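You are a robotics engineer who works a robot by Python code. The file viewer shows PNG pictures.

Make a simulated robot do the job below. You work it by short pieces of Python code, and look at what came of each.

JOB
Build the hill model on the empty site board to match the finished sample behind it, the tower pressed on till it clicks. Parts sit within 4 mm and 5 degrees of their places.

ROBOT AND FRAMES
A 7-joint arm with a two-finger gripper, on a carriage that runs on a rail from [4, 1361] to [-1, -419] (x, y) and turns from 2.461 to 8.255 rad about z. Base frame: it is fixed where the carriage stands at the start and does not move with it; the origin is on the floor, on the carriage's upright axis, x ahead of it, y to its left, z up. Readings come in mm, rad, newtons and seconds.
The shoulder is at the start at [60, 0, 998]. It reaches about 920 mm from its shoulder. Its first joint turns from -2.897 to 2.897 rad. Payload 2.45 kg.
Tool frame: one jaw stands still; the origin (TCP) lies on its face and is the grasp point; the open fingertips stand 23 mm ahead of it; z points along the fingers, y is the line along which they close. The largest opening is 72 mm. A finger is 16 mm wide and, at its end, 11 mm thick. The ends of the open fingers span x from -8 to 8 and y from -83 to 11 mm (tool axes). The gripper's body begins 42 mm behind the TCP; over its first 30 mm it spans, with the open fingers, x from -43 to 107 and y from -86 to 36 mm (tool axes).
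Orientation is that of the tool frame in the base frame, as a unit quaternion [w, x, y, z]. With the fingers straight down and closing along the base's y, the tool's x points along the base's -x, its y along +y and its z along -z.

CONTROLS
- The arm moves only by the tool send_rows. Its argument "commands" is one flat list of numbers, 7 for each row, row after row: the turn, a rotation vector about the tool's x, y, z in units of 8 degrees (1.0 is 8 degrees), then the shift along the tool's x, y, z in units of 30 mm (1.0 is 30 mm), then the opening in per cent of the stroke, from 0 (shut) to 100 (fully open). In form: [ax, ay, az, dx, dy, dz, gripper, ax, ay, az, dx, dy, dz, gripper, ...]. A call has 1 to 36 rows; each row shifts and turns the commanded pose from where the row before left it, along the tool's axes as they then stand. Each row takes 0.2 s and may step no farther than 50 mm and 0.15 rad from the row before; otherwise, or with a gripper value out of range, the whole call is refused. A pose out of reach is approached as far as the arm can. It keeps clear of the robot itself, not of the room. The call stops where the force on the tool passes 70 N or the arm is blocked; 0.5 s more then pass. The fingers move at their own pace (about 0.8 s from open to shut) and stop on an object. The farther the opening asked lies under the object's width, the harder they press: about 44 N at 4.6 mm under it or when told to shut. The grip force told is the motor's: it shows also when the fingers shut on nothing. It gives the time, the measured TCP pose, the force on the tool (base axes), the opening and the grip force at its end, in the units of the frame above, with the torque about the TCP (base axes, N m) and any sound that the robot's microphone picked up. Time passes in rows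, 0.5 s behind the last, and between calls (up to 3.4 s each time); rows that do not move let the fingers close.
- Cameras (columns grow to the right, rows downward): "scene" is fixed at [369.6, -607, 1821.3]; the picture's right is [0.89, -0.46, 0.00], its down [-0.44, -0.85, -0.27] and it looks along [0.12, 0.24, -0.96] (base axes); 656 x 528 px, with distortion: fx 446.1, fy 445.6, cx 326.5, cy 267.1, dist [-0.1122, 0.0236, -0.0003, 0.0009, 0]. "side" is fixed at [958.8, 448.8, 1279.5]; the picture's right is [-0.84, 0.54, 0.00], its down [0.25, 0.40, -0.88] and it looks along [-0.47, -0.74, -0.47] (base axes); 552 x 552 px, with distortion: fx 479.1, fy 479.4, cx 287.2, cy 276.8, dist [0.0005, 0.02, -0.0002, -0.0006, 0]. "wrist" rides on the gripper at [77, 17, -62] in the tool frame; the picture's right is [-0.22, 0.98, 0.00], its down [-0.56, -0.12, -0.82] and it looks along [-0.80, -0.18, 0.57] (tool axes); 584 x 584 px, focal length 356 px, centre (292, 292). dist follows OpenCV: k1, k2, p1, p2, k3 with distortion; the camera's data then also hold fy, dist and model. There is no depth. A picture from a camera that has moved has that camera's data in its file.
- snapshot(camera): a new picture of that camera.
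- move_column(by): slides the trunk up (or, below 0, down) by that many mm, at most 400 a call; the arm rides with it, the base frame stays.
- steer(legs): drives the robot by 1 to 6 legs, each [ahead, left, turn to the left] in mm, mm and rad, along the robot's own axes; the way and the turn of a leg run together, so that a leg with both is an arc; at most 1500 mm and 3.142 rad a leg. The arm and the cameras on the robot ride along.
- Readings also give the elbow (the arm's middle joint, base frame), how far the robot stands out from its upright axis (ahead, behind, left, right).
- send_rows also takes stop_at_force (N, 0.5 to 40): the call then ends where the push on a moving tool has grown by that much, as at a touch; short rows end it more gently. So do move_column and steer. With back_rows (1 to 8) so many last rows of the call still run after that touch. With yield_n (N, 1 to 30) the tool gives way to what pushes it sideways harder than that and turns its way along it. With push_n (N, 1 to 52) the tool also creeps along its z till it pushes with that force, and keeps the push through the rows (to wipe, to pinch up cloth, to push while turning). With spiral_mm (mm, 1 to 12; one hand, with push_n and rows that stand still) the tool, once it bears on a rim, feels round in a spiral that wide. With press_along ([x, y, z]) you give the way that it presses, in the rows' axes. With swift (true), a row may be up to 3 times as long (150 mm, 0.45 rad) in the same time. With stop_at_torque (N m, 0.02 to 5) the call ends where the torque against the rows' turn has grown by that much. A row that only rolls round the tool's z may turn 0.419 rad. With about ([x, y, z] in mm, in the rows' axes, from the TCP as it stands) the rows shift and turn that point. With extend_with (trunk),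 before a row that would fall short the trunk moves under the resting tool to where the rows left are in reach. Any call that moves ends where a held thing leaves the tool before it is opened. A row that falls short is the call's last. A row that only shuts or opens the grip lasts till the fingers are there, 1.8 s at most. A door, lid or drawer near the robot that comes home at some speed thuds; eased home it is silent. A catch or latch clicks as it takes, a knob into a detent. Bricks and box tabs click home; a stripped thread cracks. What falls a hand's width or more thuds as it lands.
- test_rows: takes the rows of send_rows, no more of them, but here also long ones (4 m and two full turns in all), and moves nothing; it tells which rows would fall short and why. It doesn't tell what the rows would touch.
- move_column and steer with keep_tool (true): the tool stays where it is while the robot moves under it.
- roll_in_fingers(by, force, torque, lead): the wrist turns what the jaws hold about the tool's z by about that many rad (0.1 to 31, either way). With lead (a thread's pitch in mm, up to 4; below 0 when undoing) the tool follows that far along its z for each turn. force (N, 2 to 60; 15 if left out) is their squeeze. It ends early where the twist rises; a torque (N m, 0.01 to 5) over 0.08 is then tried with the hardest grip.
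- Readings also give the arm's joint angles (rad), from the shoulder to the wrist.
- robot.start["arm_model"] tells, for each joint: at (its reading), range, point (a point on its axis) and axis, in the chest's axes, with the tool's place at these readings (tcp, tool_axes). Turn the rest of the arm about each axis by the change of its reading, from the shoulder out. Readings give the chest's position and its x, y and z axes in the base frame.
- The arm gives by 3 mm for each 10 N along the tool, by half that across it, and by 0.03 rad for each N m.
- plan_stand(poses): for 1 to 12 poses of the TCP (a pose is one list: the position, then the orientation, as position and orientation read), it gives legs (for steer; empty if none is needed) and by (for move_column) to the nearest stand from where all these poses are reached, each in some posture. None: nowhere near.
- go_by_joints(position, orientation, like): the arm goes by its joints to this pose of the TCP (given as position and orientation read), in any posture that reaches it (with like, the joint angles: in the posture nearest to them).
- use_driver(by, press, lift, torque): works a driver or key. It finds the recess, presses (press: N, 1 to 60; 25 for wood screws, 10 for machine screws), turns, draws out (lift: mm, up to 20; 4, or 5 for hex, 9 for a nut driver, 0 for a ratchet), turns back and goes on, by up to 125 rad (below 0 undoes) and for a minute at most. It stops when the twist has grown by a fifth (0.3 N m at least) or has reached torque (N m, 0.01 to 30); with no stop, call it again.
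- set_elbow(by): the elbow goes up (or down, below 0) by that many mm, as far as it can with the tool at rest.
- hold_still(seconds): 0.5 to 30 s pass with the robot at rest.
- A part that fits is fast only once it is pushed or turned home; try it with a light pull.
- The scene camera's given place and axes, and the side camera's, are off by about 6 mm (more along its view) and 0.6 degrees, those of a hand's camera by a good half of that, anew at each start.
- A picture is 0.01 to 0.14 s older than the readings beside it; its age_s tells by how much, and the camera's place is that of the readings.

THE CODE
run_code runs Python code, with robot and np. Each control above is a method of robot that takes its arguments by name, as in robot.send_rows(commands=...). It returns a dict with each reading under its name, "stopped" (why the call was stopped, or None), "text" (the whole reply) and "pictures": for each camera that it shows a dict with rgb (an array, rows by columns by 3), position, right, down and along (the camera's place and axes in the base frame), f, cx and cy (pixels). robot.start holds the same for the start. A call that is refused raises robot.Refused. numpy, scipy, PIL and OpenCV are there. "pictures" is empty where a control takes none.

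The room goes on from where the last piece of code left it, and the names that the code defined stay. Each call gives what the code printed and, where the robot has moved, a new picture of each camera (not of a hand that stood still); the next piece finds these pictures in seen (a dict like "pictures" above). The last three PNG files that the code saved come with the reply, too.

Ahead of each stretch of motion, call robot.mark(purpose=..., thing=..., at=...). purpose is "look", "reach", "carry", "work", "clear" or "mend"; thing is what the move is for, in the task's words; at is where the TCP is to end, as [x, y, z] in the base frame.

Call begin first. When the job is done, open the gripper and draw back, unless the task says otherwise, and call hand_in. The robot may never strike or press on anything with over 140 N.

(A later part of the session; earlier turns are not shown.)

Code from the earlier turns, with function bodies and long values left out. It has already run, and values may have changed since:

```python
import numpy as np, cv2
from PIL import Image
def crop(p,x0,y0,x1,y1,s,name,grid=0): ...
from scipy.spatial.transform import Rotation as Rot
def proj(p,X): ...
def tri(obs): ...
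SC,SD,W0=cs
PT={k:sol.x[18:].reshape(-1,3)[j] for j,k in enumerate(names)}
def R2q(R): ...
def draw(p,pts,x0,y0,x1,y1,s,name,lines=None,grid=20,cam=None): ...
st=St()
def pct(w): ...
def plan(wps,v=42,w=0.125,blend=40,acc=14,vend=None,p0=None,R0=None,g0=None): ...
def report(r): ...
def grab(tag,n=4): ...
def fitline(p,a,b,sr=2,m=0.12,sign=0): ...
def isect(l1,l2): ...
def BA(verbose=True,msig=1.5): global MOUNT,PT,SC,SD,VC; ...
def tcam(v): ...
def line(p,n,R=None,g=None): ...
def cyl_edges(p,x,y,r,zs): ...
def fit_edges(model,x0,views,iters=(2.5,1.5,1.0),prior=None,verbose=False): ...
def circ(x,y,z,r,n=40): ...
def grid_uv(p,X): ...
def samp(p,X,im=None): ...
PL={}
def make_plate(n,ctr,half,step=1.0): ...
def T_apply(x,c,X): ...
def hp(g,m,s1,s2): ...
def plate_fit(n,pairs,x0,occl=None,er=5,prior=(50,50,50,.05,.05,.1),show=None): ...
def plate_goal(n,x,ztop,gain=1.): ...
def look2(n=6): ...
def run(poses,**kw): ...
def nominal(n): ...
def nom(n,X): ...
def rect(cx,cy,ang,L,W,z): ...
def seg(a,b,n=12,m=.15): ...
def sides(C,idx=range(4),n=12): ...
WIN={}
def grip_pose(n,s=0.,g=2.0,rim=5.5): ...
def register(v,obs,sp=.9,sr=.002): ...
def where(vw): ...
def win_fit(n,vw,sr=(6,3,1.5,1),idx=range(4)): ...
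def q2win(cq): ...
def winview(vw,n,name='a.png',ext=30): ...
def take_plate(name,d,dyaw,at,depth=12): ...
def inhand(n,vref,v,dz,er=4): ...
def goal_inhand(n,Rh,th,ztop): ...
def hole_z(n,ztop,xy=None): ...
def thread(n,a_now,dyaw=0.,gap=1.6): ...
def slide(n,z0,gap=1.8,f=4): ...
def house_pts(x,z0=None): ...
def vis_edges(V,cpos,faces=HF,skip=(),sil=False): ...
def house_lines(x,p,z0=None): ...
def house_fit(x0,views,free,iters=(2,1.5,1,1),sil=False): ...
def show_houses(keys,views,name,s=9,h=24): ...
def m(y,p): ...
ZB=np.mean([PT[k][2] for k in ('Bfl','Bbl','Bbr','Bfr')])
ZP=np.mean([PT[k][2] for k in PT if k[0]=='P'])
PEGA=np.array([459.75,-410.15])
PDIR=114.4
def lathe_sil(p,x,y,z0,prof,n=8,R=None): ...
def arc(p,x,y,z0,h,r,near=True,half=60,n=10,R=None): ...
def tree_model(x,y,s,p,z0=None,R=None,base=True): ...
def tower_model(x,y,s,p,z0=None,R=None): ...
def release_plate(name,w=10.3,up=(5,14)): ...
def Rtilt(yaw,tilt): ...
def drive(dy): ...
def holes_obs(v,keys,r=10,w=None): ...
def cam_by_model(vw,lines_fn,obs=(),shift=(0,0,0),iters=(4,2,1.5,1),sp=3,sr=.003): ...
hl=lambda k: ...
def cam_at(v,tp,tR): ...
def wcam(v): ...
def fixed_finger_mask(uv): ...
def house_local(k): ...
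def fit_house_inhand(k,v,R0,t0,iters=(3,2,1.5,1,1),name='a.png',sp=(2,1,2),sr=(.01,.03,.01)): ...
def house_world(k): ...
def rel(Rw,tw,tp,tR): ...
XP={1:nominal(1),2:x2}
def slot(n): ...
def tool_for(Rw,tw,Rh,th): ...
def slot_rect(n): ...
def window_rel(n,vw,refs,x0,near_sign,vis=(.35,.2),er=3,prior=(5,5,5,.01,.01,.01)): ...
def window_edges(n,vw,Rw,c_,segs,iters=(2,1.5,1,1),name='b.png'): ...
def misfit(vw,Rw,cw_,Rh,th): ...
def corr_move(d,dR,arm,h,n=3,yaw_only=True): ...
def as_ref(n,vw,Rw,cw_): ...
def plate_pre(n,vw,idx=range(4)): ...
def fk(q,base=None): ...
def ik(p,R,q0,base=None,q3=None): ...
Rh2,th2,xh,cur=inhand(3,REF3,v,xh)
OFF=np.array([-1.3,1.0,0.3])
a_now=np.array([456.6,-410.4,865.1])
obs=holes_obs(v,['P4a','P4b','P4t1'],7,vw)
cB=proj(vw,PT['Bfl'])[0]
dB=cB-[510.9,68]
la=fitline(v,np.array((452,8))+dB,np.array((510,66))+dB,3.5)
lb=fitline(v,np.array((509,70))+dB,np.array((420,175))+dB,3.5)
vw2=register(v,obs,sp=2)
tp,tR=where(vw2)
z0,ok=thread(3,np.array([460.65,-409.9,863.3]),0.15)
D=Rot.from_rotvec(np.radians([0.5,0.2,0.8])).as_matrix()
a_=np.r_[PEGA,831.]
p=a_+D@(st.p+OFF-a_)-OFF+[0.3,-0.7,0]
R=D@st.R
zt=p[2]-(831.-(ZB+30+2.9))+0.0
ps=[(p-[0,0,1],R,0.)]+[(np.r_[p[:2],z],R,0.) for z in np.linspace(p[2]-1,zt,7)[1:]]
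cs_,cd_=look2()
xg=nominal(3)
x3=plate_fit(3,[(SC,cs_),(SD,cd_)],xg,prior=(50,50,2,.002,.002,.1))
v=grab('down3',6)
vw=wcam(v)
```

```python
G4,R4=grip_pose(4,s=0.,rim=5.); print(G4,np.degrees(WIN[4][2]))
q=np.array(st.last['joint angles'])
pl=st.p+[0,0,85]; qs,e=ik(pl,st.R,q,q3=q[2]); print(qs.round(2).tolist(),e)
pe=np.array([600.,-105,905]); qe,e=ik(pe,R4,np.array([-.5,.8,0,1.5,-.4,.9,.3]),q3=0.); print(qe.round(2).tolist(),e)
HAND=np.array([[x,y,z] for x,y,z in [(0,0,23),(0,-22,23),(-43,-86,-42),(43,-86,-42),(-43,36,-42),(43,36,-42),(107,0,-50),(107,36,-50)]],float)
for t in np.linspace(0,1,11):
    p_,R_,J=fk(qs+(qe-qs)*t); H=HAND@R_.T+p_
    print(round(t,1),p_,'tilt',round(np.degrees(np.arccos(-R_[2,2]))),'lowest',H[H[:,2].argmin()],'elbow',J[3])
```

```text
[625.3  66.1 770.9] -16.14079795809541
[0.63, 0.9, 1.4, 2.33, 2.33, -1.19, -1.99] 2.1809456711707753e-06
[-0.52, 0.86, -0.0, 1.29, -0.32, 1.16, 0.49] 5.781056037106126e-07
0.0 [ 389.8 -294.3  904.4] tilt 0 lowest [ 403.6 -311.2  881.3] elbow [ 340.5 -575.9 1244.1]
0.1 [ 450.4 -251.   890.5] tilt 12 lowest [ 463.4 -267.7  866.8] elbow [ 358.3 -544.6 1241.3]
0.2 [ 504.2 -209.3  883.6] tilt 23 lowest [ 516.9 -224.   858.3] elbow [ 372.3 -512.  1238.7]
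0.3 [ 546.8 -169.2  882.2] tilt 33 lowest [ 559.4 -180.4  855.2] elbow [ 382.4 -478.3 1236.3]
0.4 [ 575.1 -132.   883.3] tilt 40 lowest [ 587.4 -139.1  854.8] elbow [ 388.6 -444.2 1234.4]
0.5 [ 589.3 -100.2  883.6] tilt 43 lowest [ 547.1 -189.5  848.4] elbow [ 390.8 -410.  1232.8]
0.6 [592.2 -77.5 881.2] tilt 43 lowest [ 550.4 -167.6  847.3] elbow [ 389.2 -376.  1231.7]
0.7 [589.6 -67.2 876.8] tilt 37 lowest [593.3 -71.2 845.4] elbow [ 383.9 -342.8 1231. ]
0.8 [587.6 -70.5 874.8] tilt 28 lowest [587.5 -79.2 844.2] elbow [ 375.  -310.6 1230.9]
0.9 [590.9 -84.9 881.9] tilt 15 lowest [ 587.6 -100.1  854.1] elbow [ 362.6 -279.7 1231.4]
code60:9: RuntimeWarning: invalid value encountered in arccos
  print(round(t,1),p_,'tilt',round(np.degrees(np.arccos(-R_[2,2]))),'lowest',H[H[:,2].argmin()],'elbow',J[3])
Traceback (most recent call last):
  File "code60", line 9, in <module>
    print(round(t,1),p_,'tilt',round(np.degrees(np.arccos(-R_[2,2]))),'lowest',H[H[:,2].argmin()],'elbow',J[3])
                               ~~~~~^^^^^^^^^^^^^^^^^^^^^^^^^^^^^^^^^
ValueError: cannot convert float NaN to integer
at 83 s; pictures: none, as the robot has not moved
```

```python
D=Rot.from_euler('z',-0.4,degrees=True).as_matrix(); a_=np.r_[PEGA,809.]
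st_p=a_+D@(st.p+OFF-a_)-OFF
r=run([(st_p-[0,0,.3],D@st.R,0.)])
ps=release_plate('third hill layer',w=10.9)
r=run(ps+plan([(ps[-1][0]+[0,0,72],None,None)],p0=ps[-1][0],g0=ps[-1][2]))
robot.mark(purpose='reach',thing='fourth hill layer',at=[float(G4[0]),float(G4[1]),783.])
r=robot.go_by_joints(position=pe.tolist(),orientation=R2q(R4),like=qe.tolist()); st.last=r; st.p=pe.copy(); st.R=R4.copy(); report(r); print(r['joint angles'],r['elbow'])
r=drive(146)
OFF=np.array([2.3,1.5,0.3])
v=grab('way4'); vw=wcam(v)
cs_,cd_=look2(); XP[3]=plate_fit(3,[(SC,cs_),(SD,cd_)],nominal(3),prior=(50,50,.3,.001,.001,.1))
draw(vw,[PT[k] for k in ('P4a','P4b','P4t1')],0,0,400,400,2.5,'a.png',[np.vstack([rect(*WIN[4],ZP)]*2)],20)
```

```text
t 83.7 pos [ 387.7 -293.   818.4] err [-2.9  0.8 -0.7] rot err [0.03, -0.1, 0.07] w 6.1 gf 42.9 F [0.6, 0.1, -0.5] T [0.01, 0.0, 0.0] stopped None
   > joints allow a turn about the tool's z of: [5.934, -2.094]
t 86.2 pos [ 386.6 -291.9  903.8] err [-3.   0.7 -1.3] rot err [-0.08, -0.14, 0.07] w 10.7 gf 0.0 F [0.0, 0.3, 0.6] T [-0.01, -0.02, -0.01] stopped None
   > joints allow a turn about the tool's z of: [5.76, -2.094]
t 91.5 pos [ 600.6 -104.8  904.4] err [ 0.6  0.2 -0.6] rot err [0.0, 0.0, 0.04] w 10.7 gf 0.2 F [-0.5, -0.5, -0.5] T [-0.03, 0.01, 0.03] stopped None
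[-0.531, 0.86, -0.014, 1.293, -0.302, 1.157, 0.478] [346.8, -248.9, 1233.2]
[  0.3 145.5   0.2] [-1.4, -270.3, -0.003] [[1.0, -0.0015, 0.0], [0.0015, 1.0, -0.0001], [0.0, 0.0001, 1.0]]
t 93.0 pos [600.2  39.3 905.2] err [-0.1 -1.3  0. ] rot err [0.11, -0.02, 0.15] w 10.7 gf 0.0 F [-0.7, -0.9, -0.6] T [0.01, -0.02, 0.01] stopped None
a [461.38, -412.45, 806.91] b [446.62, -379.61, 806.91] dir 114.20 rot [0.01, -0.05, 4.92] corr [np.float64(0.97), np.float64(0.9)] [14023, 13508]
at 93 s; pictures: scene, wrist, side, a.png
```

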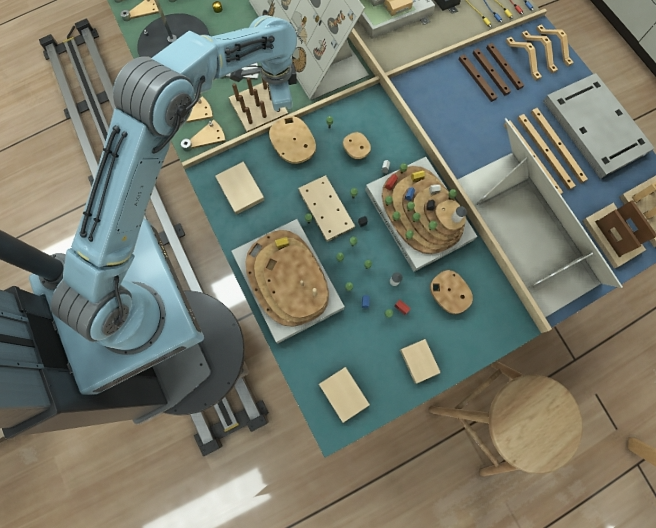

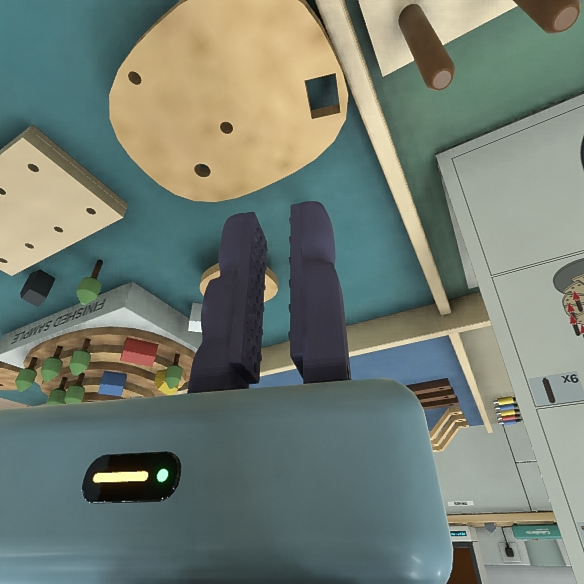

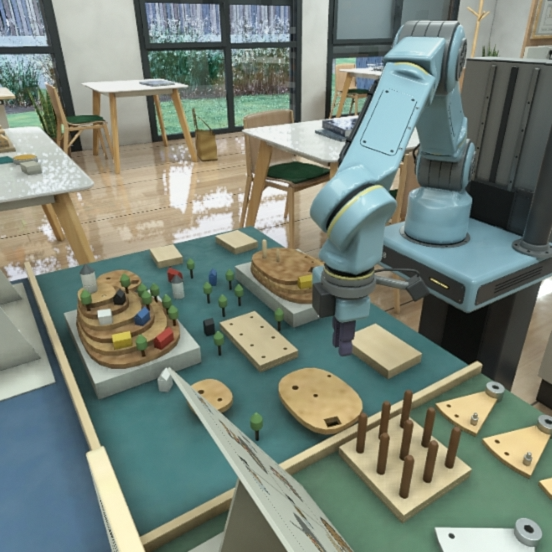

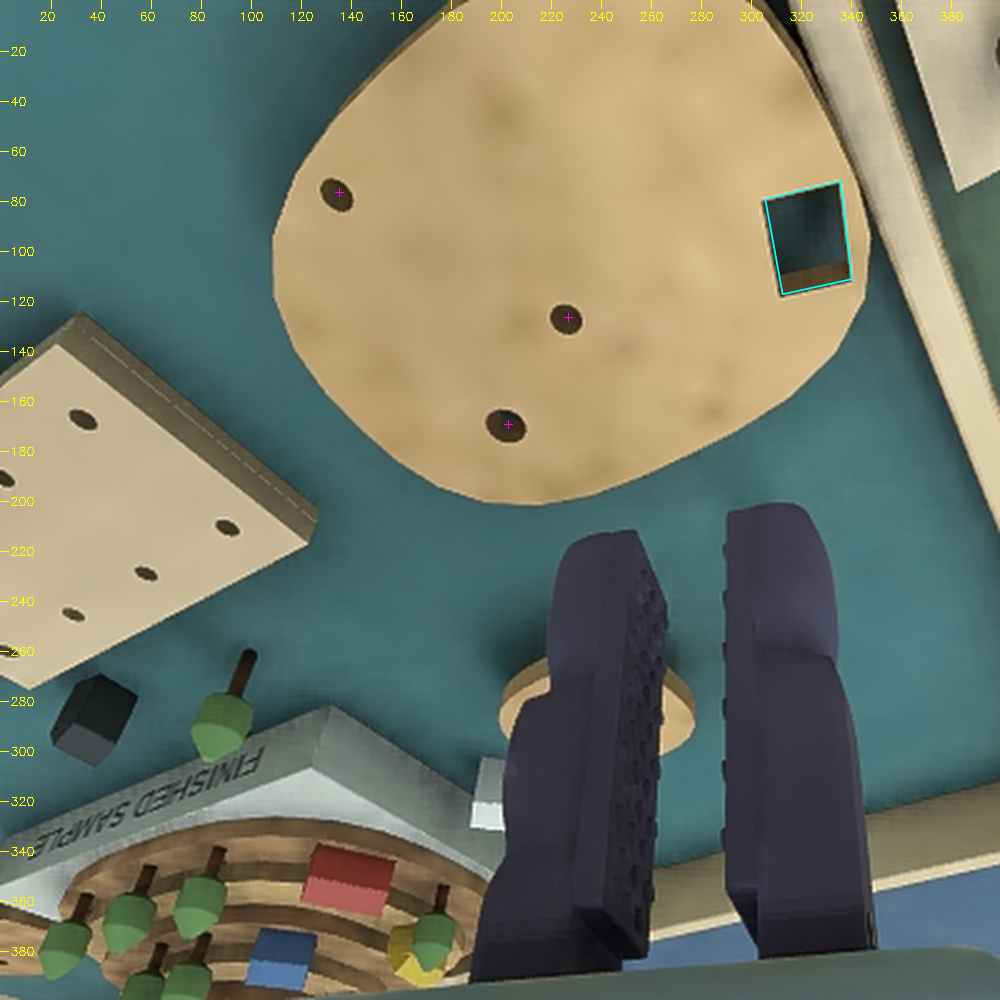

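```python
BC0=np.array([PT[k] for k in ('Bfl','Bbl','Bbr','Bfr')]); BC0[:,2]=ZB; PEGA0=PEGA.copy(); PDIR0=PDIR
def board_pts(x): return T_apply(np.r_[x[0],x[1],0,0,0,x[2]],np.r_[PEGA0,ZB],BC0)
def board_fit(cs,x0=(0,0,0),views=None):
    def mdl(x,p):
        C=board_pts(x); return [seg(C[i],C[(i+1)%4],30,.03) for i in range(4)]
    return fit_edges(mdl,x0,views or [cs],(2,1.5,1,1),verbose=True)
b0=board_fit(SC); b1=board_fit(cs_); print(b0[:2].round(2).tolist(),np.degrees(b0[2]),b1[:2].round(2).tolist(),np.degrees(b1[2]))
a=np.hstack([SC['rgb'][205:355,220:355],cs_['rgb'][205:355,220:355],np.clip(128+3*(cs_['f32']-SC['f32'])[205:355,220:355],0,255).astype(np.uint8)])
Image.fromarray(cv2.resize(a,None,fx=4,fy=4,interpolation=cv2.INTER_CUBIC)).save('a.png')
a=np.hstack([SD['rgb'][230:335,225:320],cd_['rgb'][230:335,225:320]])
Image.fromarray(cv2.resize(a,None,fx=8,fy=8,interpolation=cv2.INTER_CUBIC)).save('b.png')
```

```text
median res 0.06
median res 0.07
[0.01, -0.2] -0.018608035852953276 [1.48, -2.26] -0.02817595377788683
at 93 s; pictures: a.png, b.png
```

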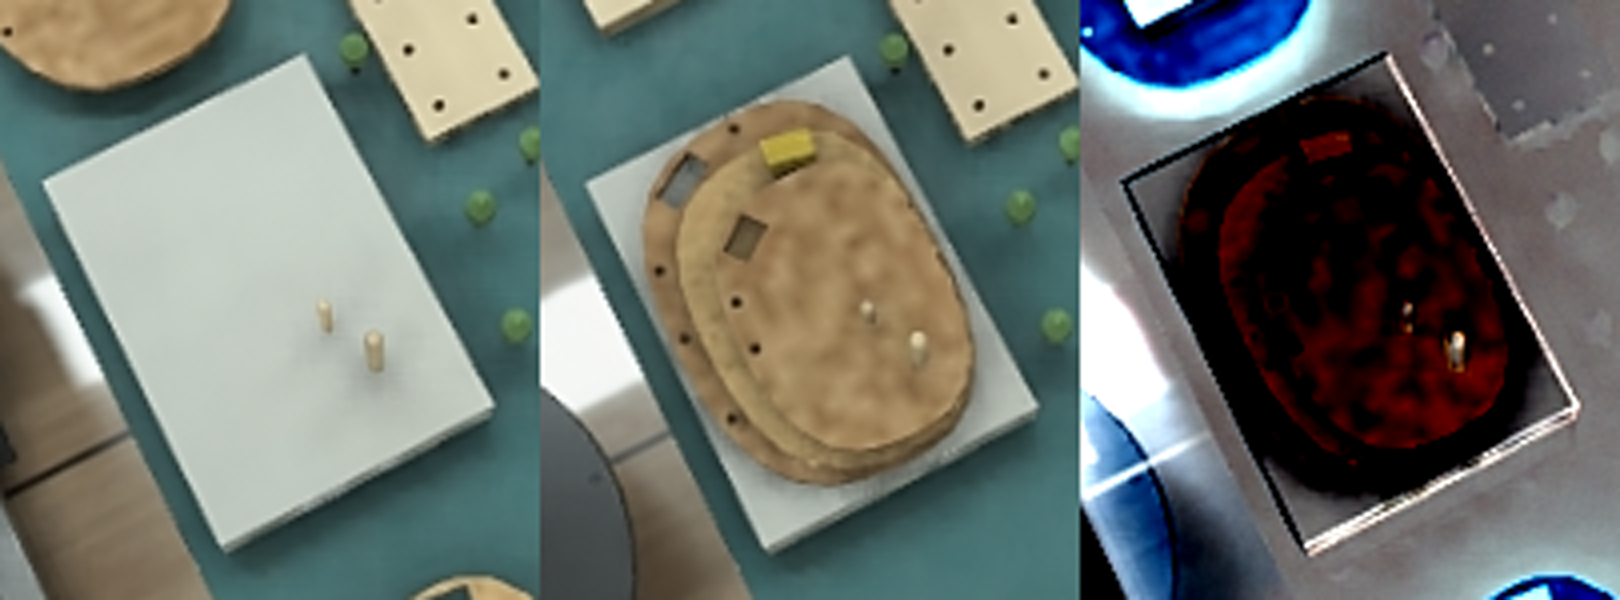

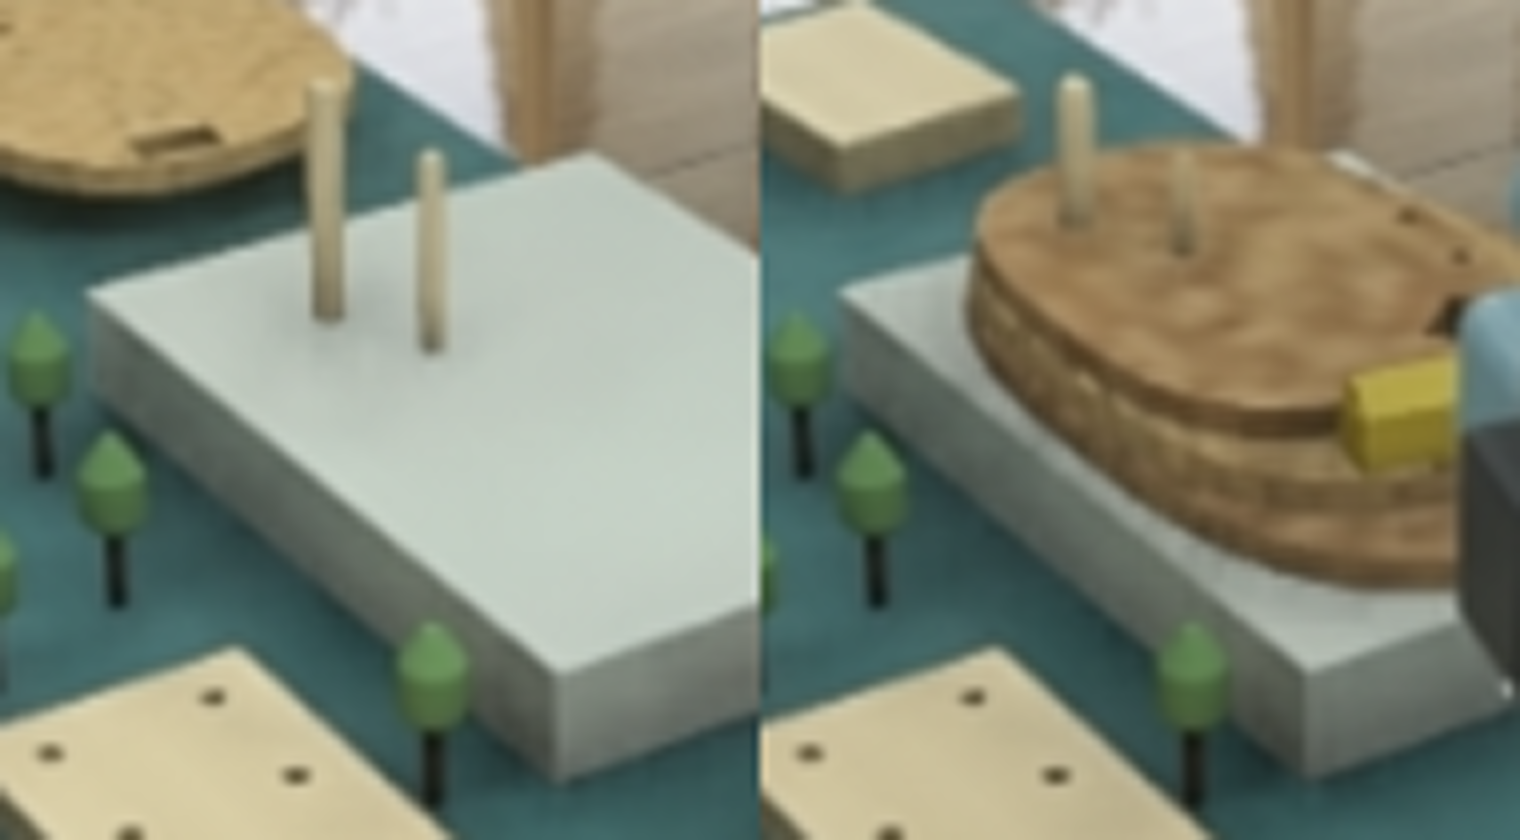

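```python
def update_board(cs):
    global PEGA,PDIR,BD
    b=board_fit(cs,BD+b0)-b0; BD=b; PEGA=PEGA0+b[:2]; PDIR=PDIR0+np.degrees(b[2]); print('board moved',b[:2].round(2).tolist(),np.degrees(b[2]).round(2),'peg',PEGA.round(2).tolist())
BD=b1-b0; update_board(cs_)
obs=holes_obs(v,['P4a','P4b','P4t1'],12,vw)+holes_obs(v,['r1','r5','r6','r7'],9,vw)
V4=register(v,obs,sp=2); tp,tR=where(V4)
WIN[4]=win_fit(4,V4,(3,1.5,1)); winview(V4,4)
```

```text
median res 0.07
board moved [1.47, -2.06] -0.01 peg [461.22, -412.21]
reg [-0.2  0.8 -0.1] [0.01, -0.02, 0.02] res [0.1, 0.1, -0.2, -0.0, 0.0, -0.2, 0.1, 0.1, 0.0, 0.1, -0.2, -0.1, 0.1, -0.0]
TCP seen [602.5  42.2 905.4] minus cmd [2.2 1.6 0.2] rot [0.06, -0.03, 0.09]
median res 0.1
[621.1  51.4] -15.79 [21.8, 16.78]
at 93 s; pictures: a.png
```

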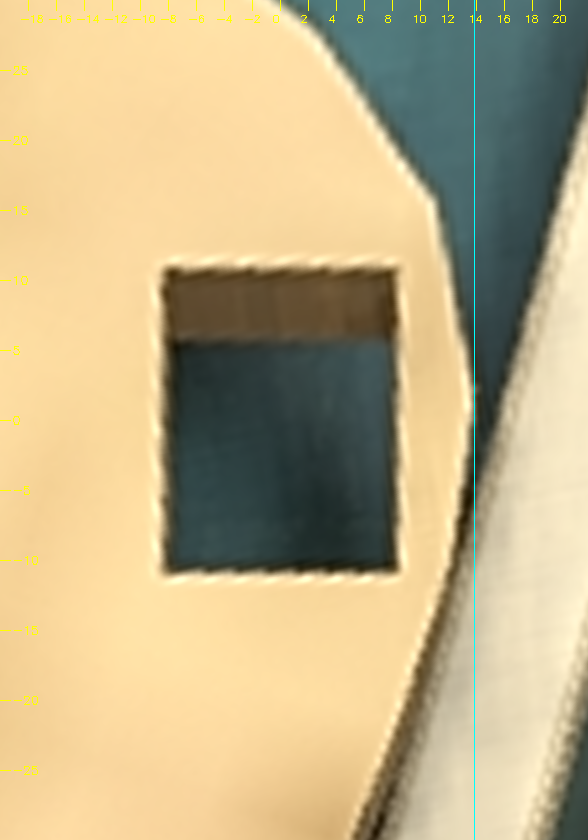

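```python
crop(V4,380,0,584,130,6,'a.png',10)
x=fit_edges(lambda x,p:[circ(x[0],x[1],x[2],x[3],24)] if p is V4 else [arc(p,x[0],x[1],0,x[2],x[3]+.6,False,50)]+cyl_edges(p,x[0],x[1],4.9,np.linspace(780,815,12)),[611.5,104,824.5,3.6],[V4,SD],(3,2,1.5,1),verbose=True); print('post1',x)
print(tri([(V4,(440.5,77.5)),(SD,(362.5,413.6)),(SC,(275.5,95))]),tri([(V4,(565,17)),(SD,(386,402)),(SC,(261.2,101.6))]))
# divider top edges: near side and far side
def dv(x,p):
    xs=np.linspace(640,760,20) if p is V4 else np.linspace(330,420,20)
    return [np.c_[xs,x[0]+x[3]*(xs-500),np.full(20,x[2])],np.c_[xs,x[1]+x[3]*(xs-500),np.full(20,x[2])]]
x=fit_edges(dv,[61.5,72,761,0],[V4,SD,VC[2],VC[3]],(4,3,2,1.5,1),verbose=True); print('divider',x.round(2).tolist())
draw(V4,[],280,0,480,260,4,'b.png',dv(x,V4),10)
draw(VC[3],[],280,0,500,300,3,'c.png',dv(x,VC[3]),10)
```

```text
median res 0.2
post1 [613.4 104.4 822.8   3.4]
(array([612.8, 103.6, 823.1]), [[-1.1, 1.6], [0.5, 0.2], [0.0, 0.0]]) (array([583.6, 117. , 838.9]), [[-84.9, -26.1], [1.4, 0.3], [1.4, -9.8]])
median res 0.18
divider [63.46, 75.32, 755.92, 0.01]
at 93 s; pictures: a.png, b.png, c.png
```

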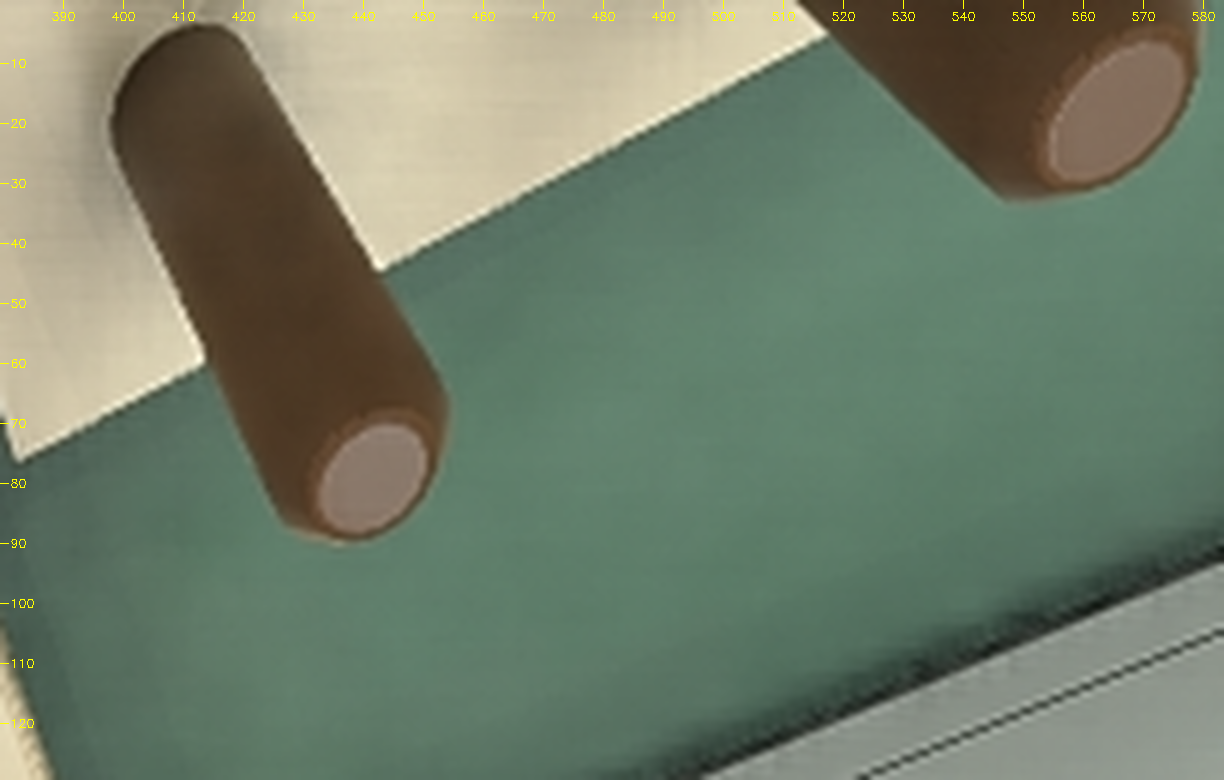

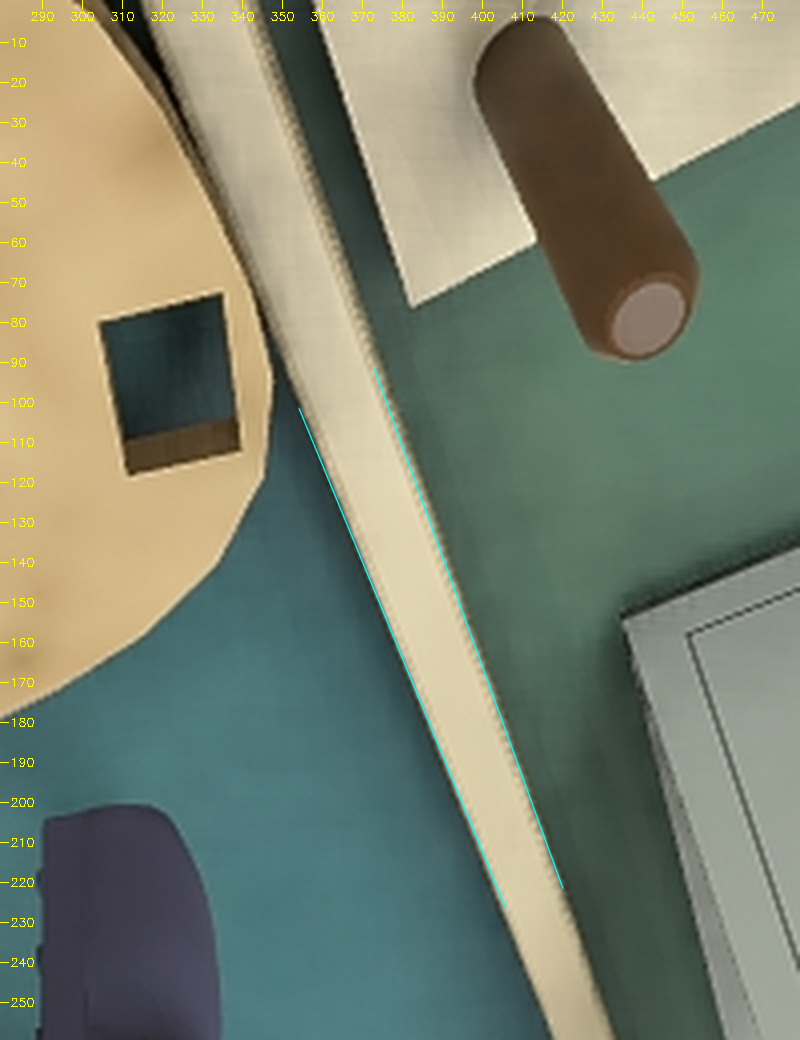

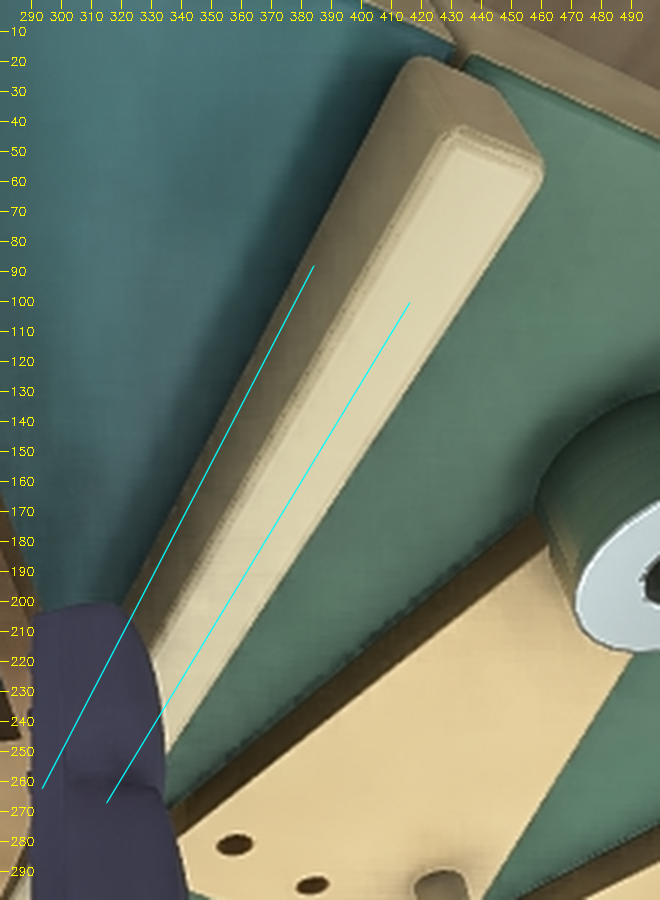

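```python
G4,R4=grip_pose(4,s=-0.4,rim=5.4,g=2.2); OFF=tp-st.p
r=run(plan([(G4+[-3,-3,85]-OFF,R4,None),(G4+[0,0,46]-OFF,R4,None)],blend=30,v=36,acc=10))
v=grab('pre4'); vw=wcam(v)
w,dy,REF4=plate_pre(4,vw)
```

```text
t 94.7 pos [625.1  65.1 817.2] err [ 1.4 -0.1  0.5] rot err [0.0, 0.0, 0.39] w 10.7 gf 0.2 F [-0.1, 0.3, -0.8] T [0.04, -0.01, -0.01] stopped None
   > joints allow a turn about the tool's z of: [3.84, -3.84]
median res 0.09
window seen [620.7  51.3 771. ] in tool [  1.7 -16.4  46.2] dyaw -0.43
at 95 s; pictures: scene, wrist, side, a.png
```

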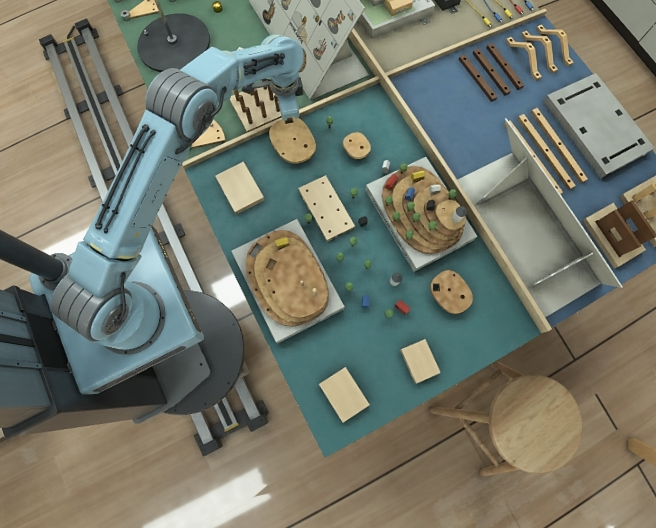

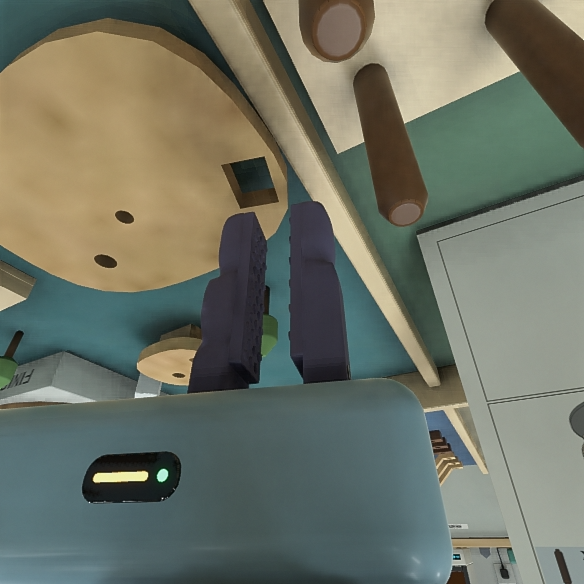

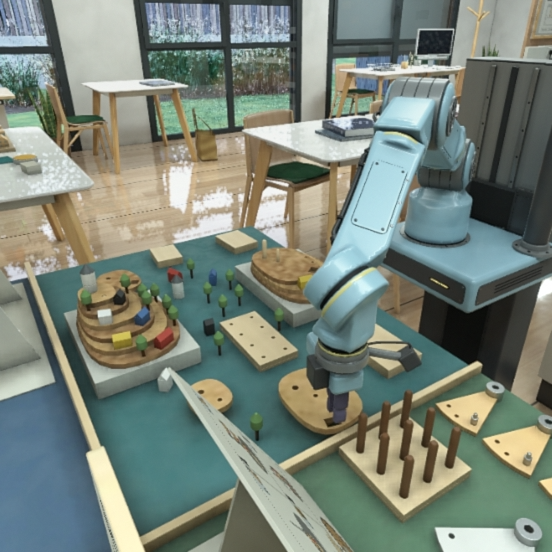

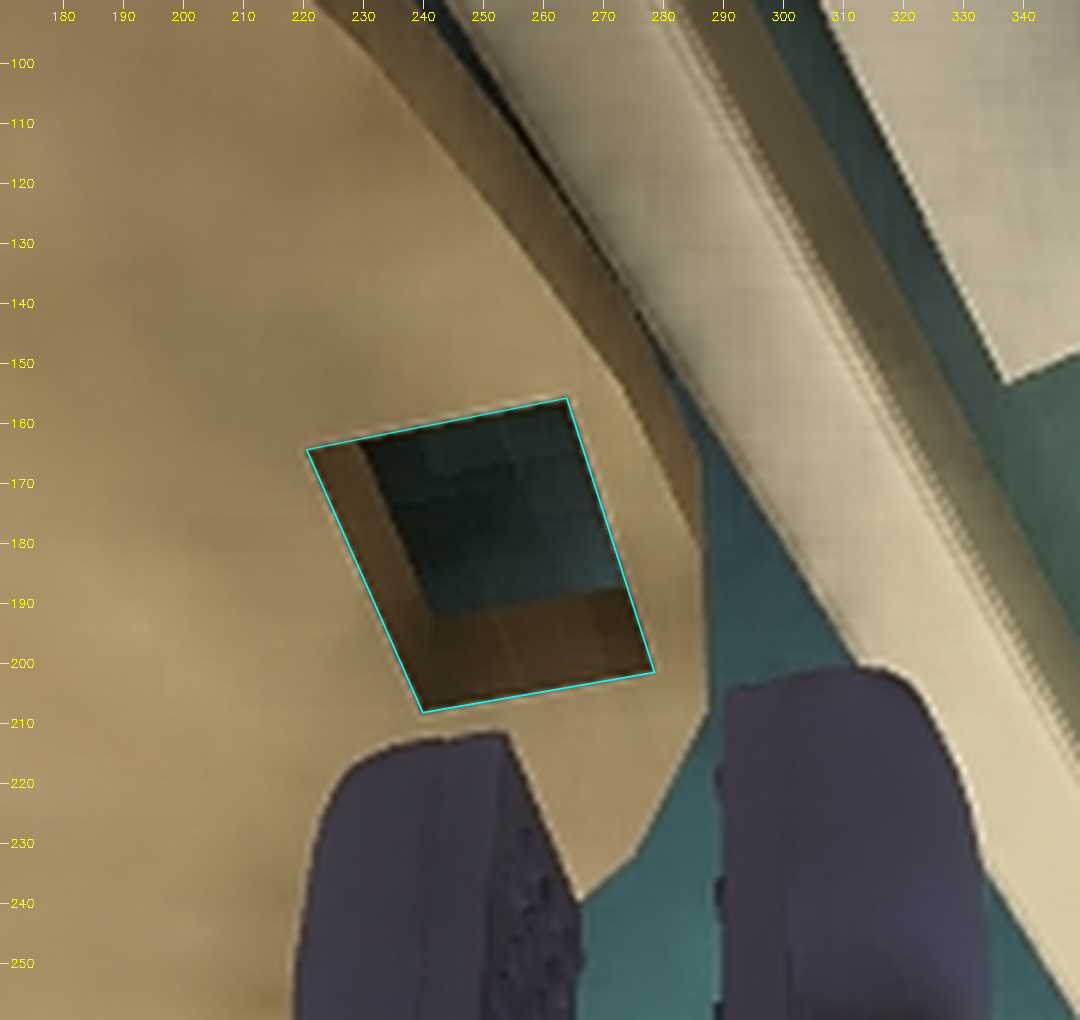

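```python
def take_plate(name,d,dyaw,at,depth=12,f=6):
    R=Rot.from_euler('z',dyaw,degrees=True).as_matrix()@st.R
    p=st.p+st.R[:,0]*d[0]+st.R[:,1]*d[1]; top=p-[0,0,d[2]-23]; h=d[2]-23
    ps=[(st.p+(top+[0,0,5]-st.p)*f_,R,st.g) for f_ in ((.35,.8,1.) if h>12 else (1.,))]
    ps+=[(top-[0,0,z],R,st.g) for z in (-1,2,(2+depth)/2,depth)]
    r=run(ps,stop_at_force=f)
    if r['stopped']: return False
    q=st.p-st.R[:,1]*1.6
    run([(q,st.R,pct(5)),(q,st.R,0.),(q,st.R,0.)])
    robot.mark(purpose='carry',thing=name,at=at)
    return True
ok=take_plate('fourth hill layer',(1.3,-0.1,46.2),-0.3,[468.,-305.,823.],depth=8,f=5)
if ok:
    r=run([(st.p+[0,-y,z],st.R,0.) for y,z in ((0,3),(0,10),(1,22),(3,38),(7,54),(11,66),(14,72))])
    vh=grab('hold4'); Rh,th,xh,cur=inhand(4,REF4,vh,[1.5,1,31.2,0,0,0])
    draw(cur,[],0,50,330,400,3,'a.png',[T_apply(xh,PL[4]['a'],np.vstack([rect(*WIN[4],ZP)]*2))]+[T_apply(xh,PL[4]['a'],circ(*PT[k],r_)) for k,r_ in (('P4a',5.2),('P4b',3.7),('P4t1',3.4))])
```

```text
t 96.8 pos [623.2  66.6 785. ] err [ 0.8  1.2 -0.5] rot err [0.13, 0.1, -0.0] w 10.7 gf 0.1 F [0.1, 0.4, -1.0] T [0.0, 0.04, -0.01] stopped None
   > joints allow a turn about the tool's z of: [3.491, -3.84]
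t 97.6 pos [622.6  63.6 784.7] err [ 0.6 -0.3 -0.8] rot err [0.13, 0.1, -0.0] w 5.3 gf 42.4 F [0.2, 0.1, 0.4] T [0.02, -0.01, 0.03] stopped None
   > mean force: [-0.14, -0.03, 0.19]
   > joints allow a turn about the tool's z of: [3.491, -3.84]
t 99.6 pos [623.3  49.9 857.1] err [ 1.3 -0.  -0.4] rot err [0.13, 0.1, -0.0] w 5.3 gf 42.4 F [0.5, -0.5, -0.6] T [0.01, -0.01, 0.0] stopped None
   > joints allow a turn about the tool's z of: [4.014, -3.84]
a [629.49, -37.26, 802.59] b [613.26, -4.77, 802.32] dir 116.53 rot [-0.68, 0.06, -0.34] corr [np.float64(0.76)] [6919]
in tool: a [-29.8 -99.7  14.5] b [ -5.6 -72.7  14.8] normal [-0.12, -0.67]
  window [ -1.9 -13.3  15.5]
at 100 s; pictures: scene, wrist, side, a.png
```

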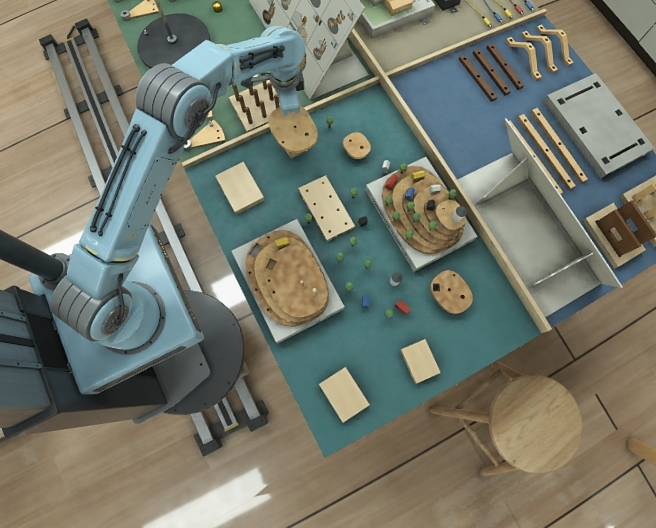

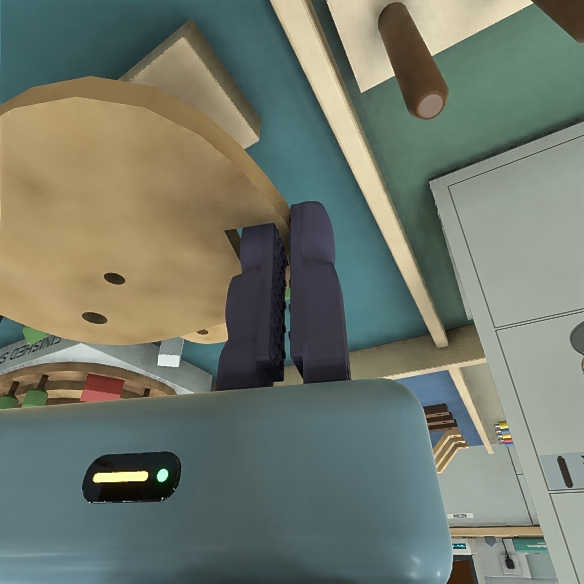

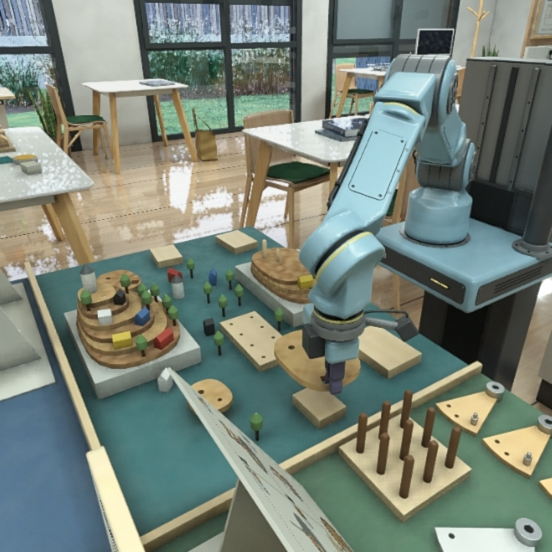

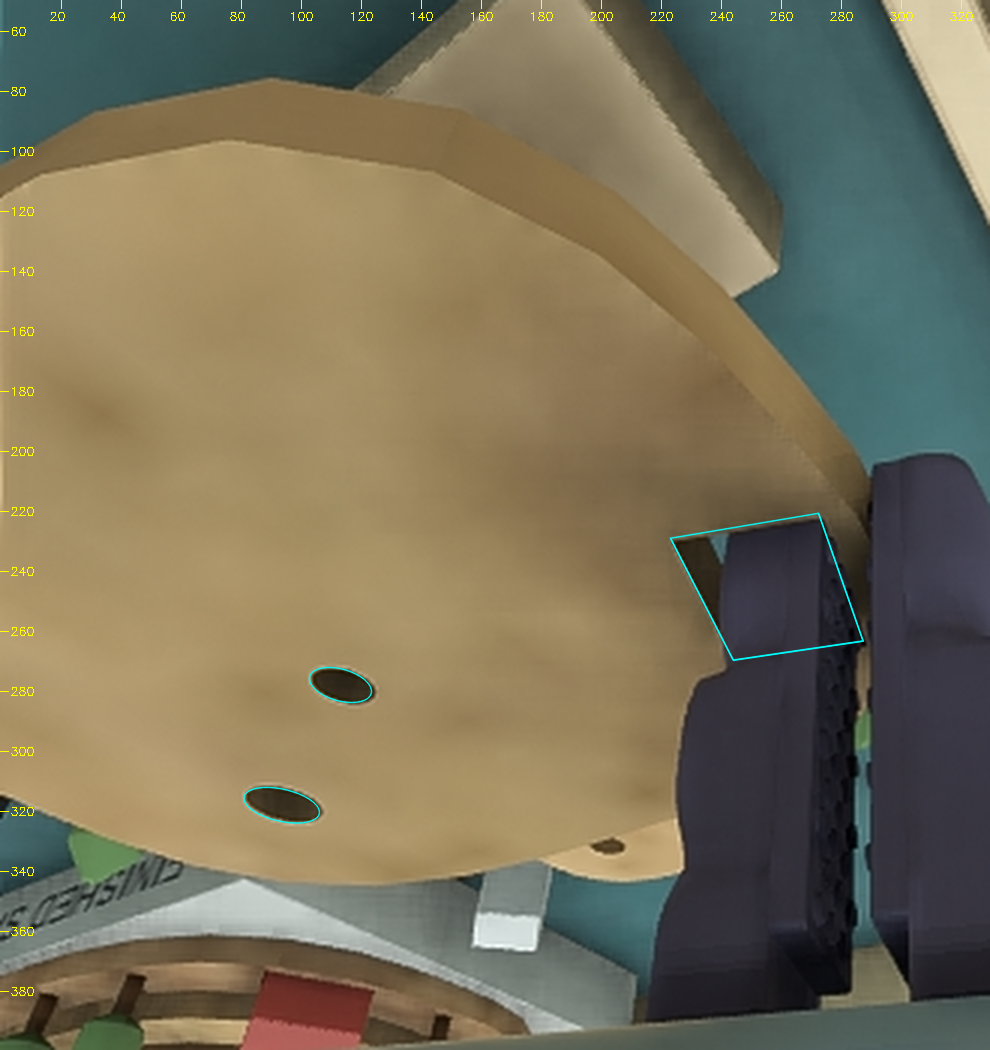

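```python
OFF=np.array([1.5,1.4,0.3])
lev=Rot.from_rotvec([-0.007,0,0]).as_matrix()   # trust only part of the fitted tilt
Rh_l=Rot.from_matrix(Rh); n_=Rh@[0,0,-1]; fix=Rot.from_rotvec(np.cross(n_,[0,0,1])*0.7).as_matrix(); a_t=Rh@PL[4]['a']+th
Rh4=fix@Rh; th4=a_t-Rh4@PL[4]['a']
pg,Rg,xg=goal_inhand(4,Rh4,th4,ZB+74+4+10); print(pg)
ps=plan([(st.p+[-35,-80,36],None,0.),(pg+[18,45,12],Rg,0.),(pg,Rg,0.)],v=38,acc=10,blend=40)
r=run(ps+[ps[-1]]*2); print(r['joint angles'],r['elbow'])
cs_,cd_=look2()
x4=plate_fit(4,[(SC,cs_),(SD,cd_)],xg,prior=(50,50,2,.01,.01,.1))
L=[T_apply(x4,PL[4]['a'],circ(*PL[4][k],r_)) for k,r_ in (('a',5.2),('b',3.7))]
draw(cs_,[],240,215,350,325,8,'a.png',L,10); draw(cd_,[],235,190,345,290,9,'b.png',L,10)
```

```text
[ 461.2 -309.6  879.1]
t 102.9 pos [ 461.7 -311.3  878.8] err [ 0.5 -1.7 -0.3] rot err [-0.01, -0.23, 0.02] w 5.3 gf 41.5 F [0.2, 0.0, -0.8] T [0.02, -0.02, -0.03] stopped None
   > mean force: [-0.13, -0.16, 0.06]
   > joints allow a turn about the tool's z of: [5.411, -3.84]
[0.099, 0.499, 0.002, 2.189, -0.127, 0.522, 0.068] [285.1, -293.7, 1336.1]
a [463.56, -411.89, 864.4] b [448.4, -378.89, 864.51] dir 114.68 rot [0.13, -0.19, -2.19] corr [np.float64(0.88), np.float64(0.8)] [6089, 5688]
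at 103 s; pictures: scene, wrist, side, a.png, b.png
```

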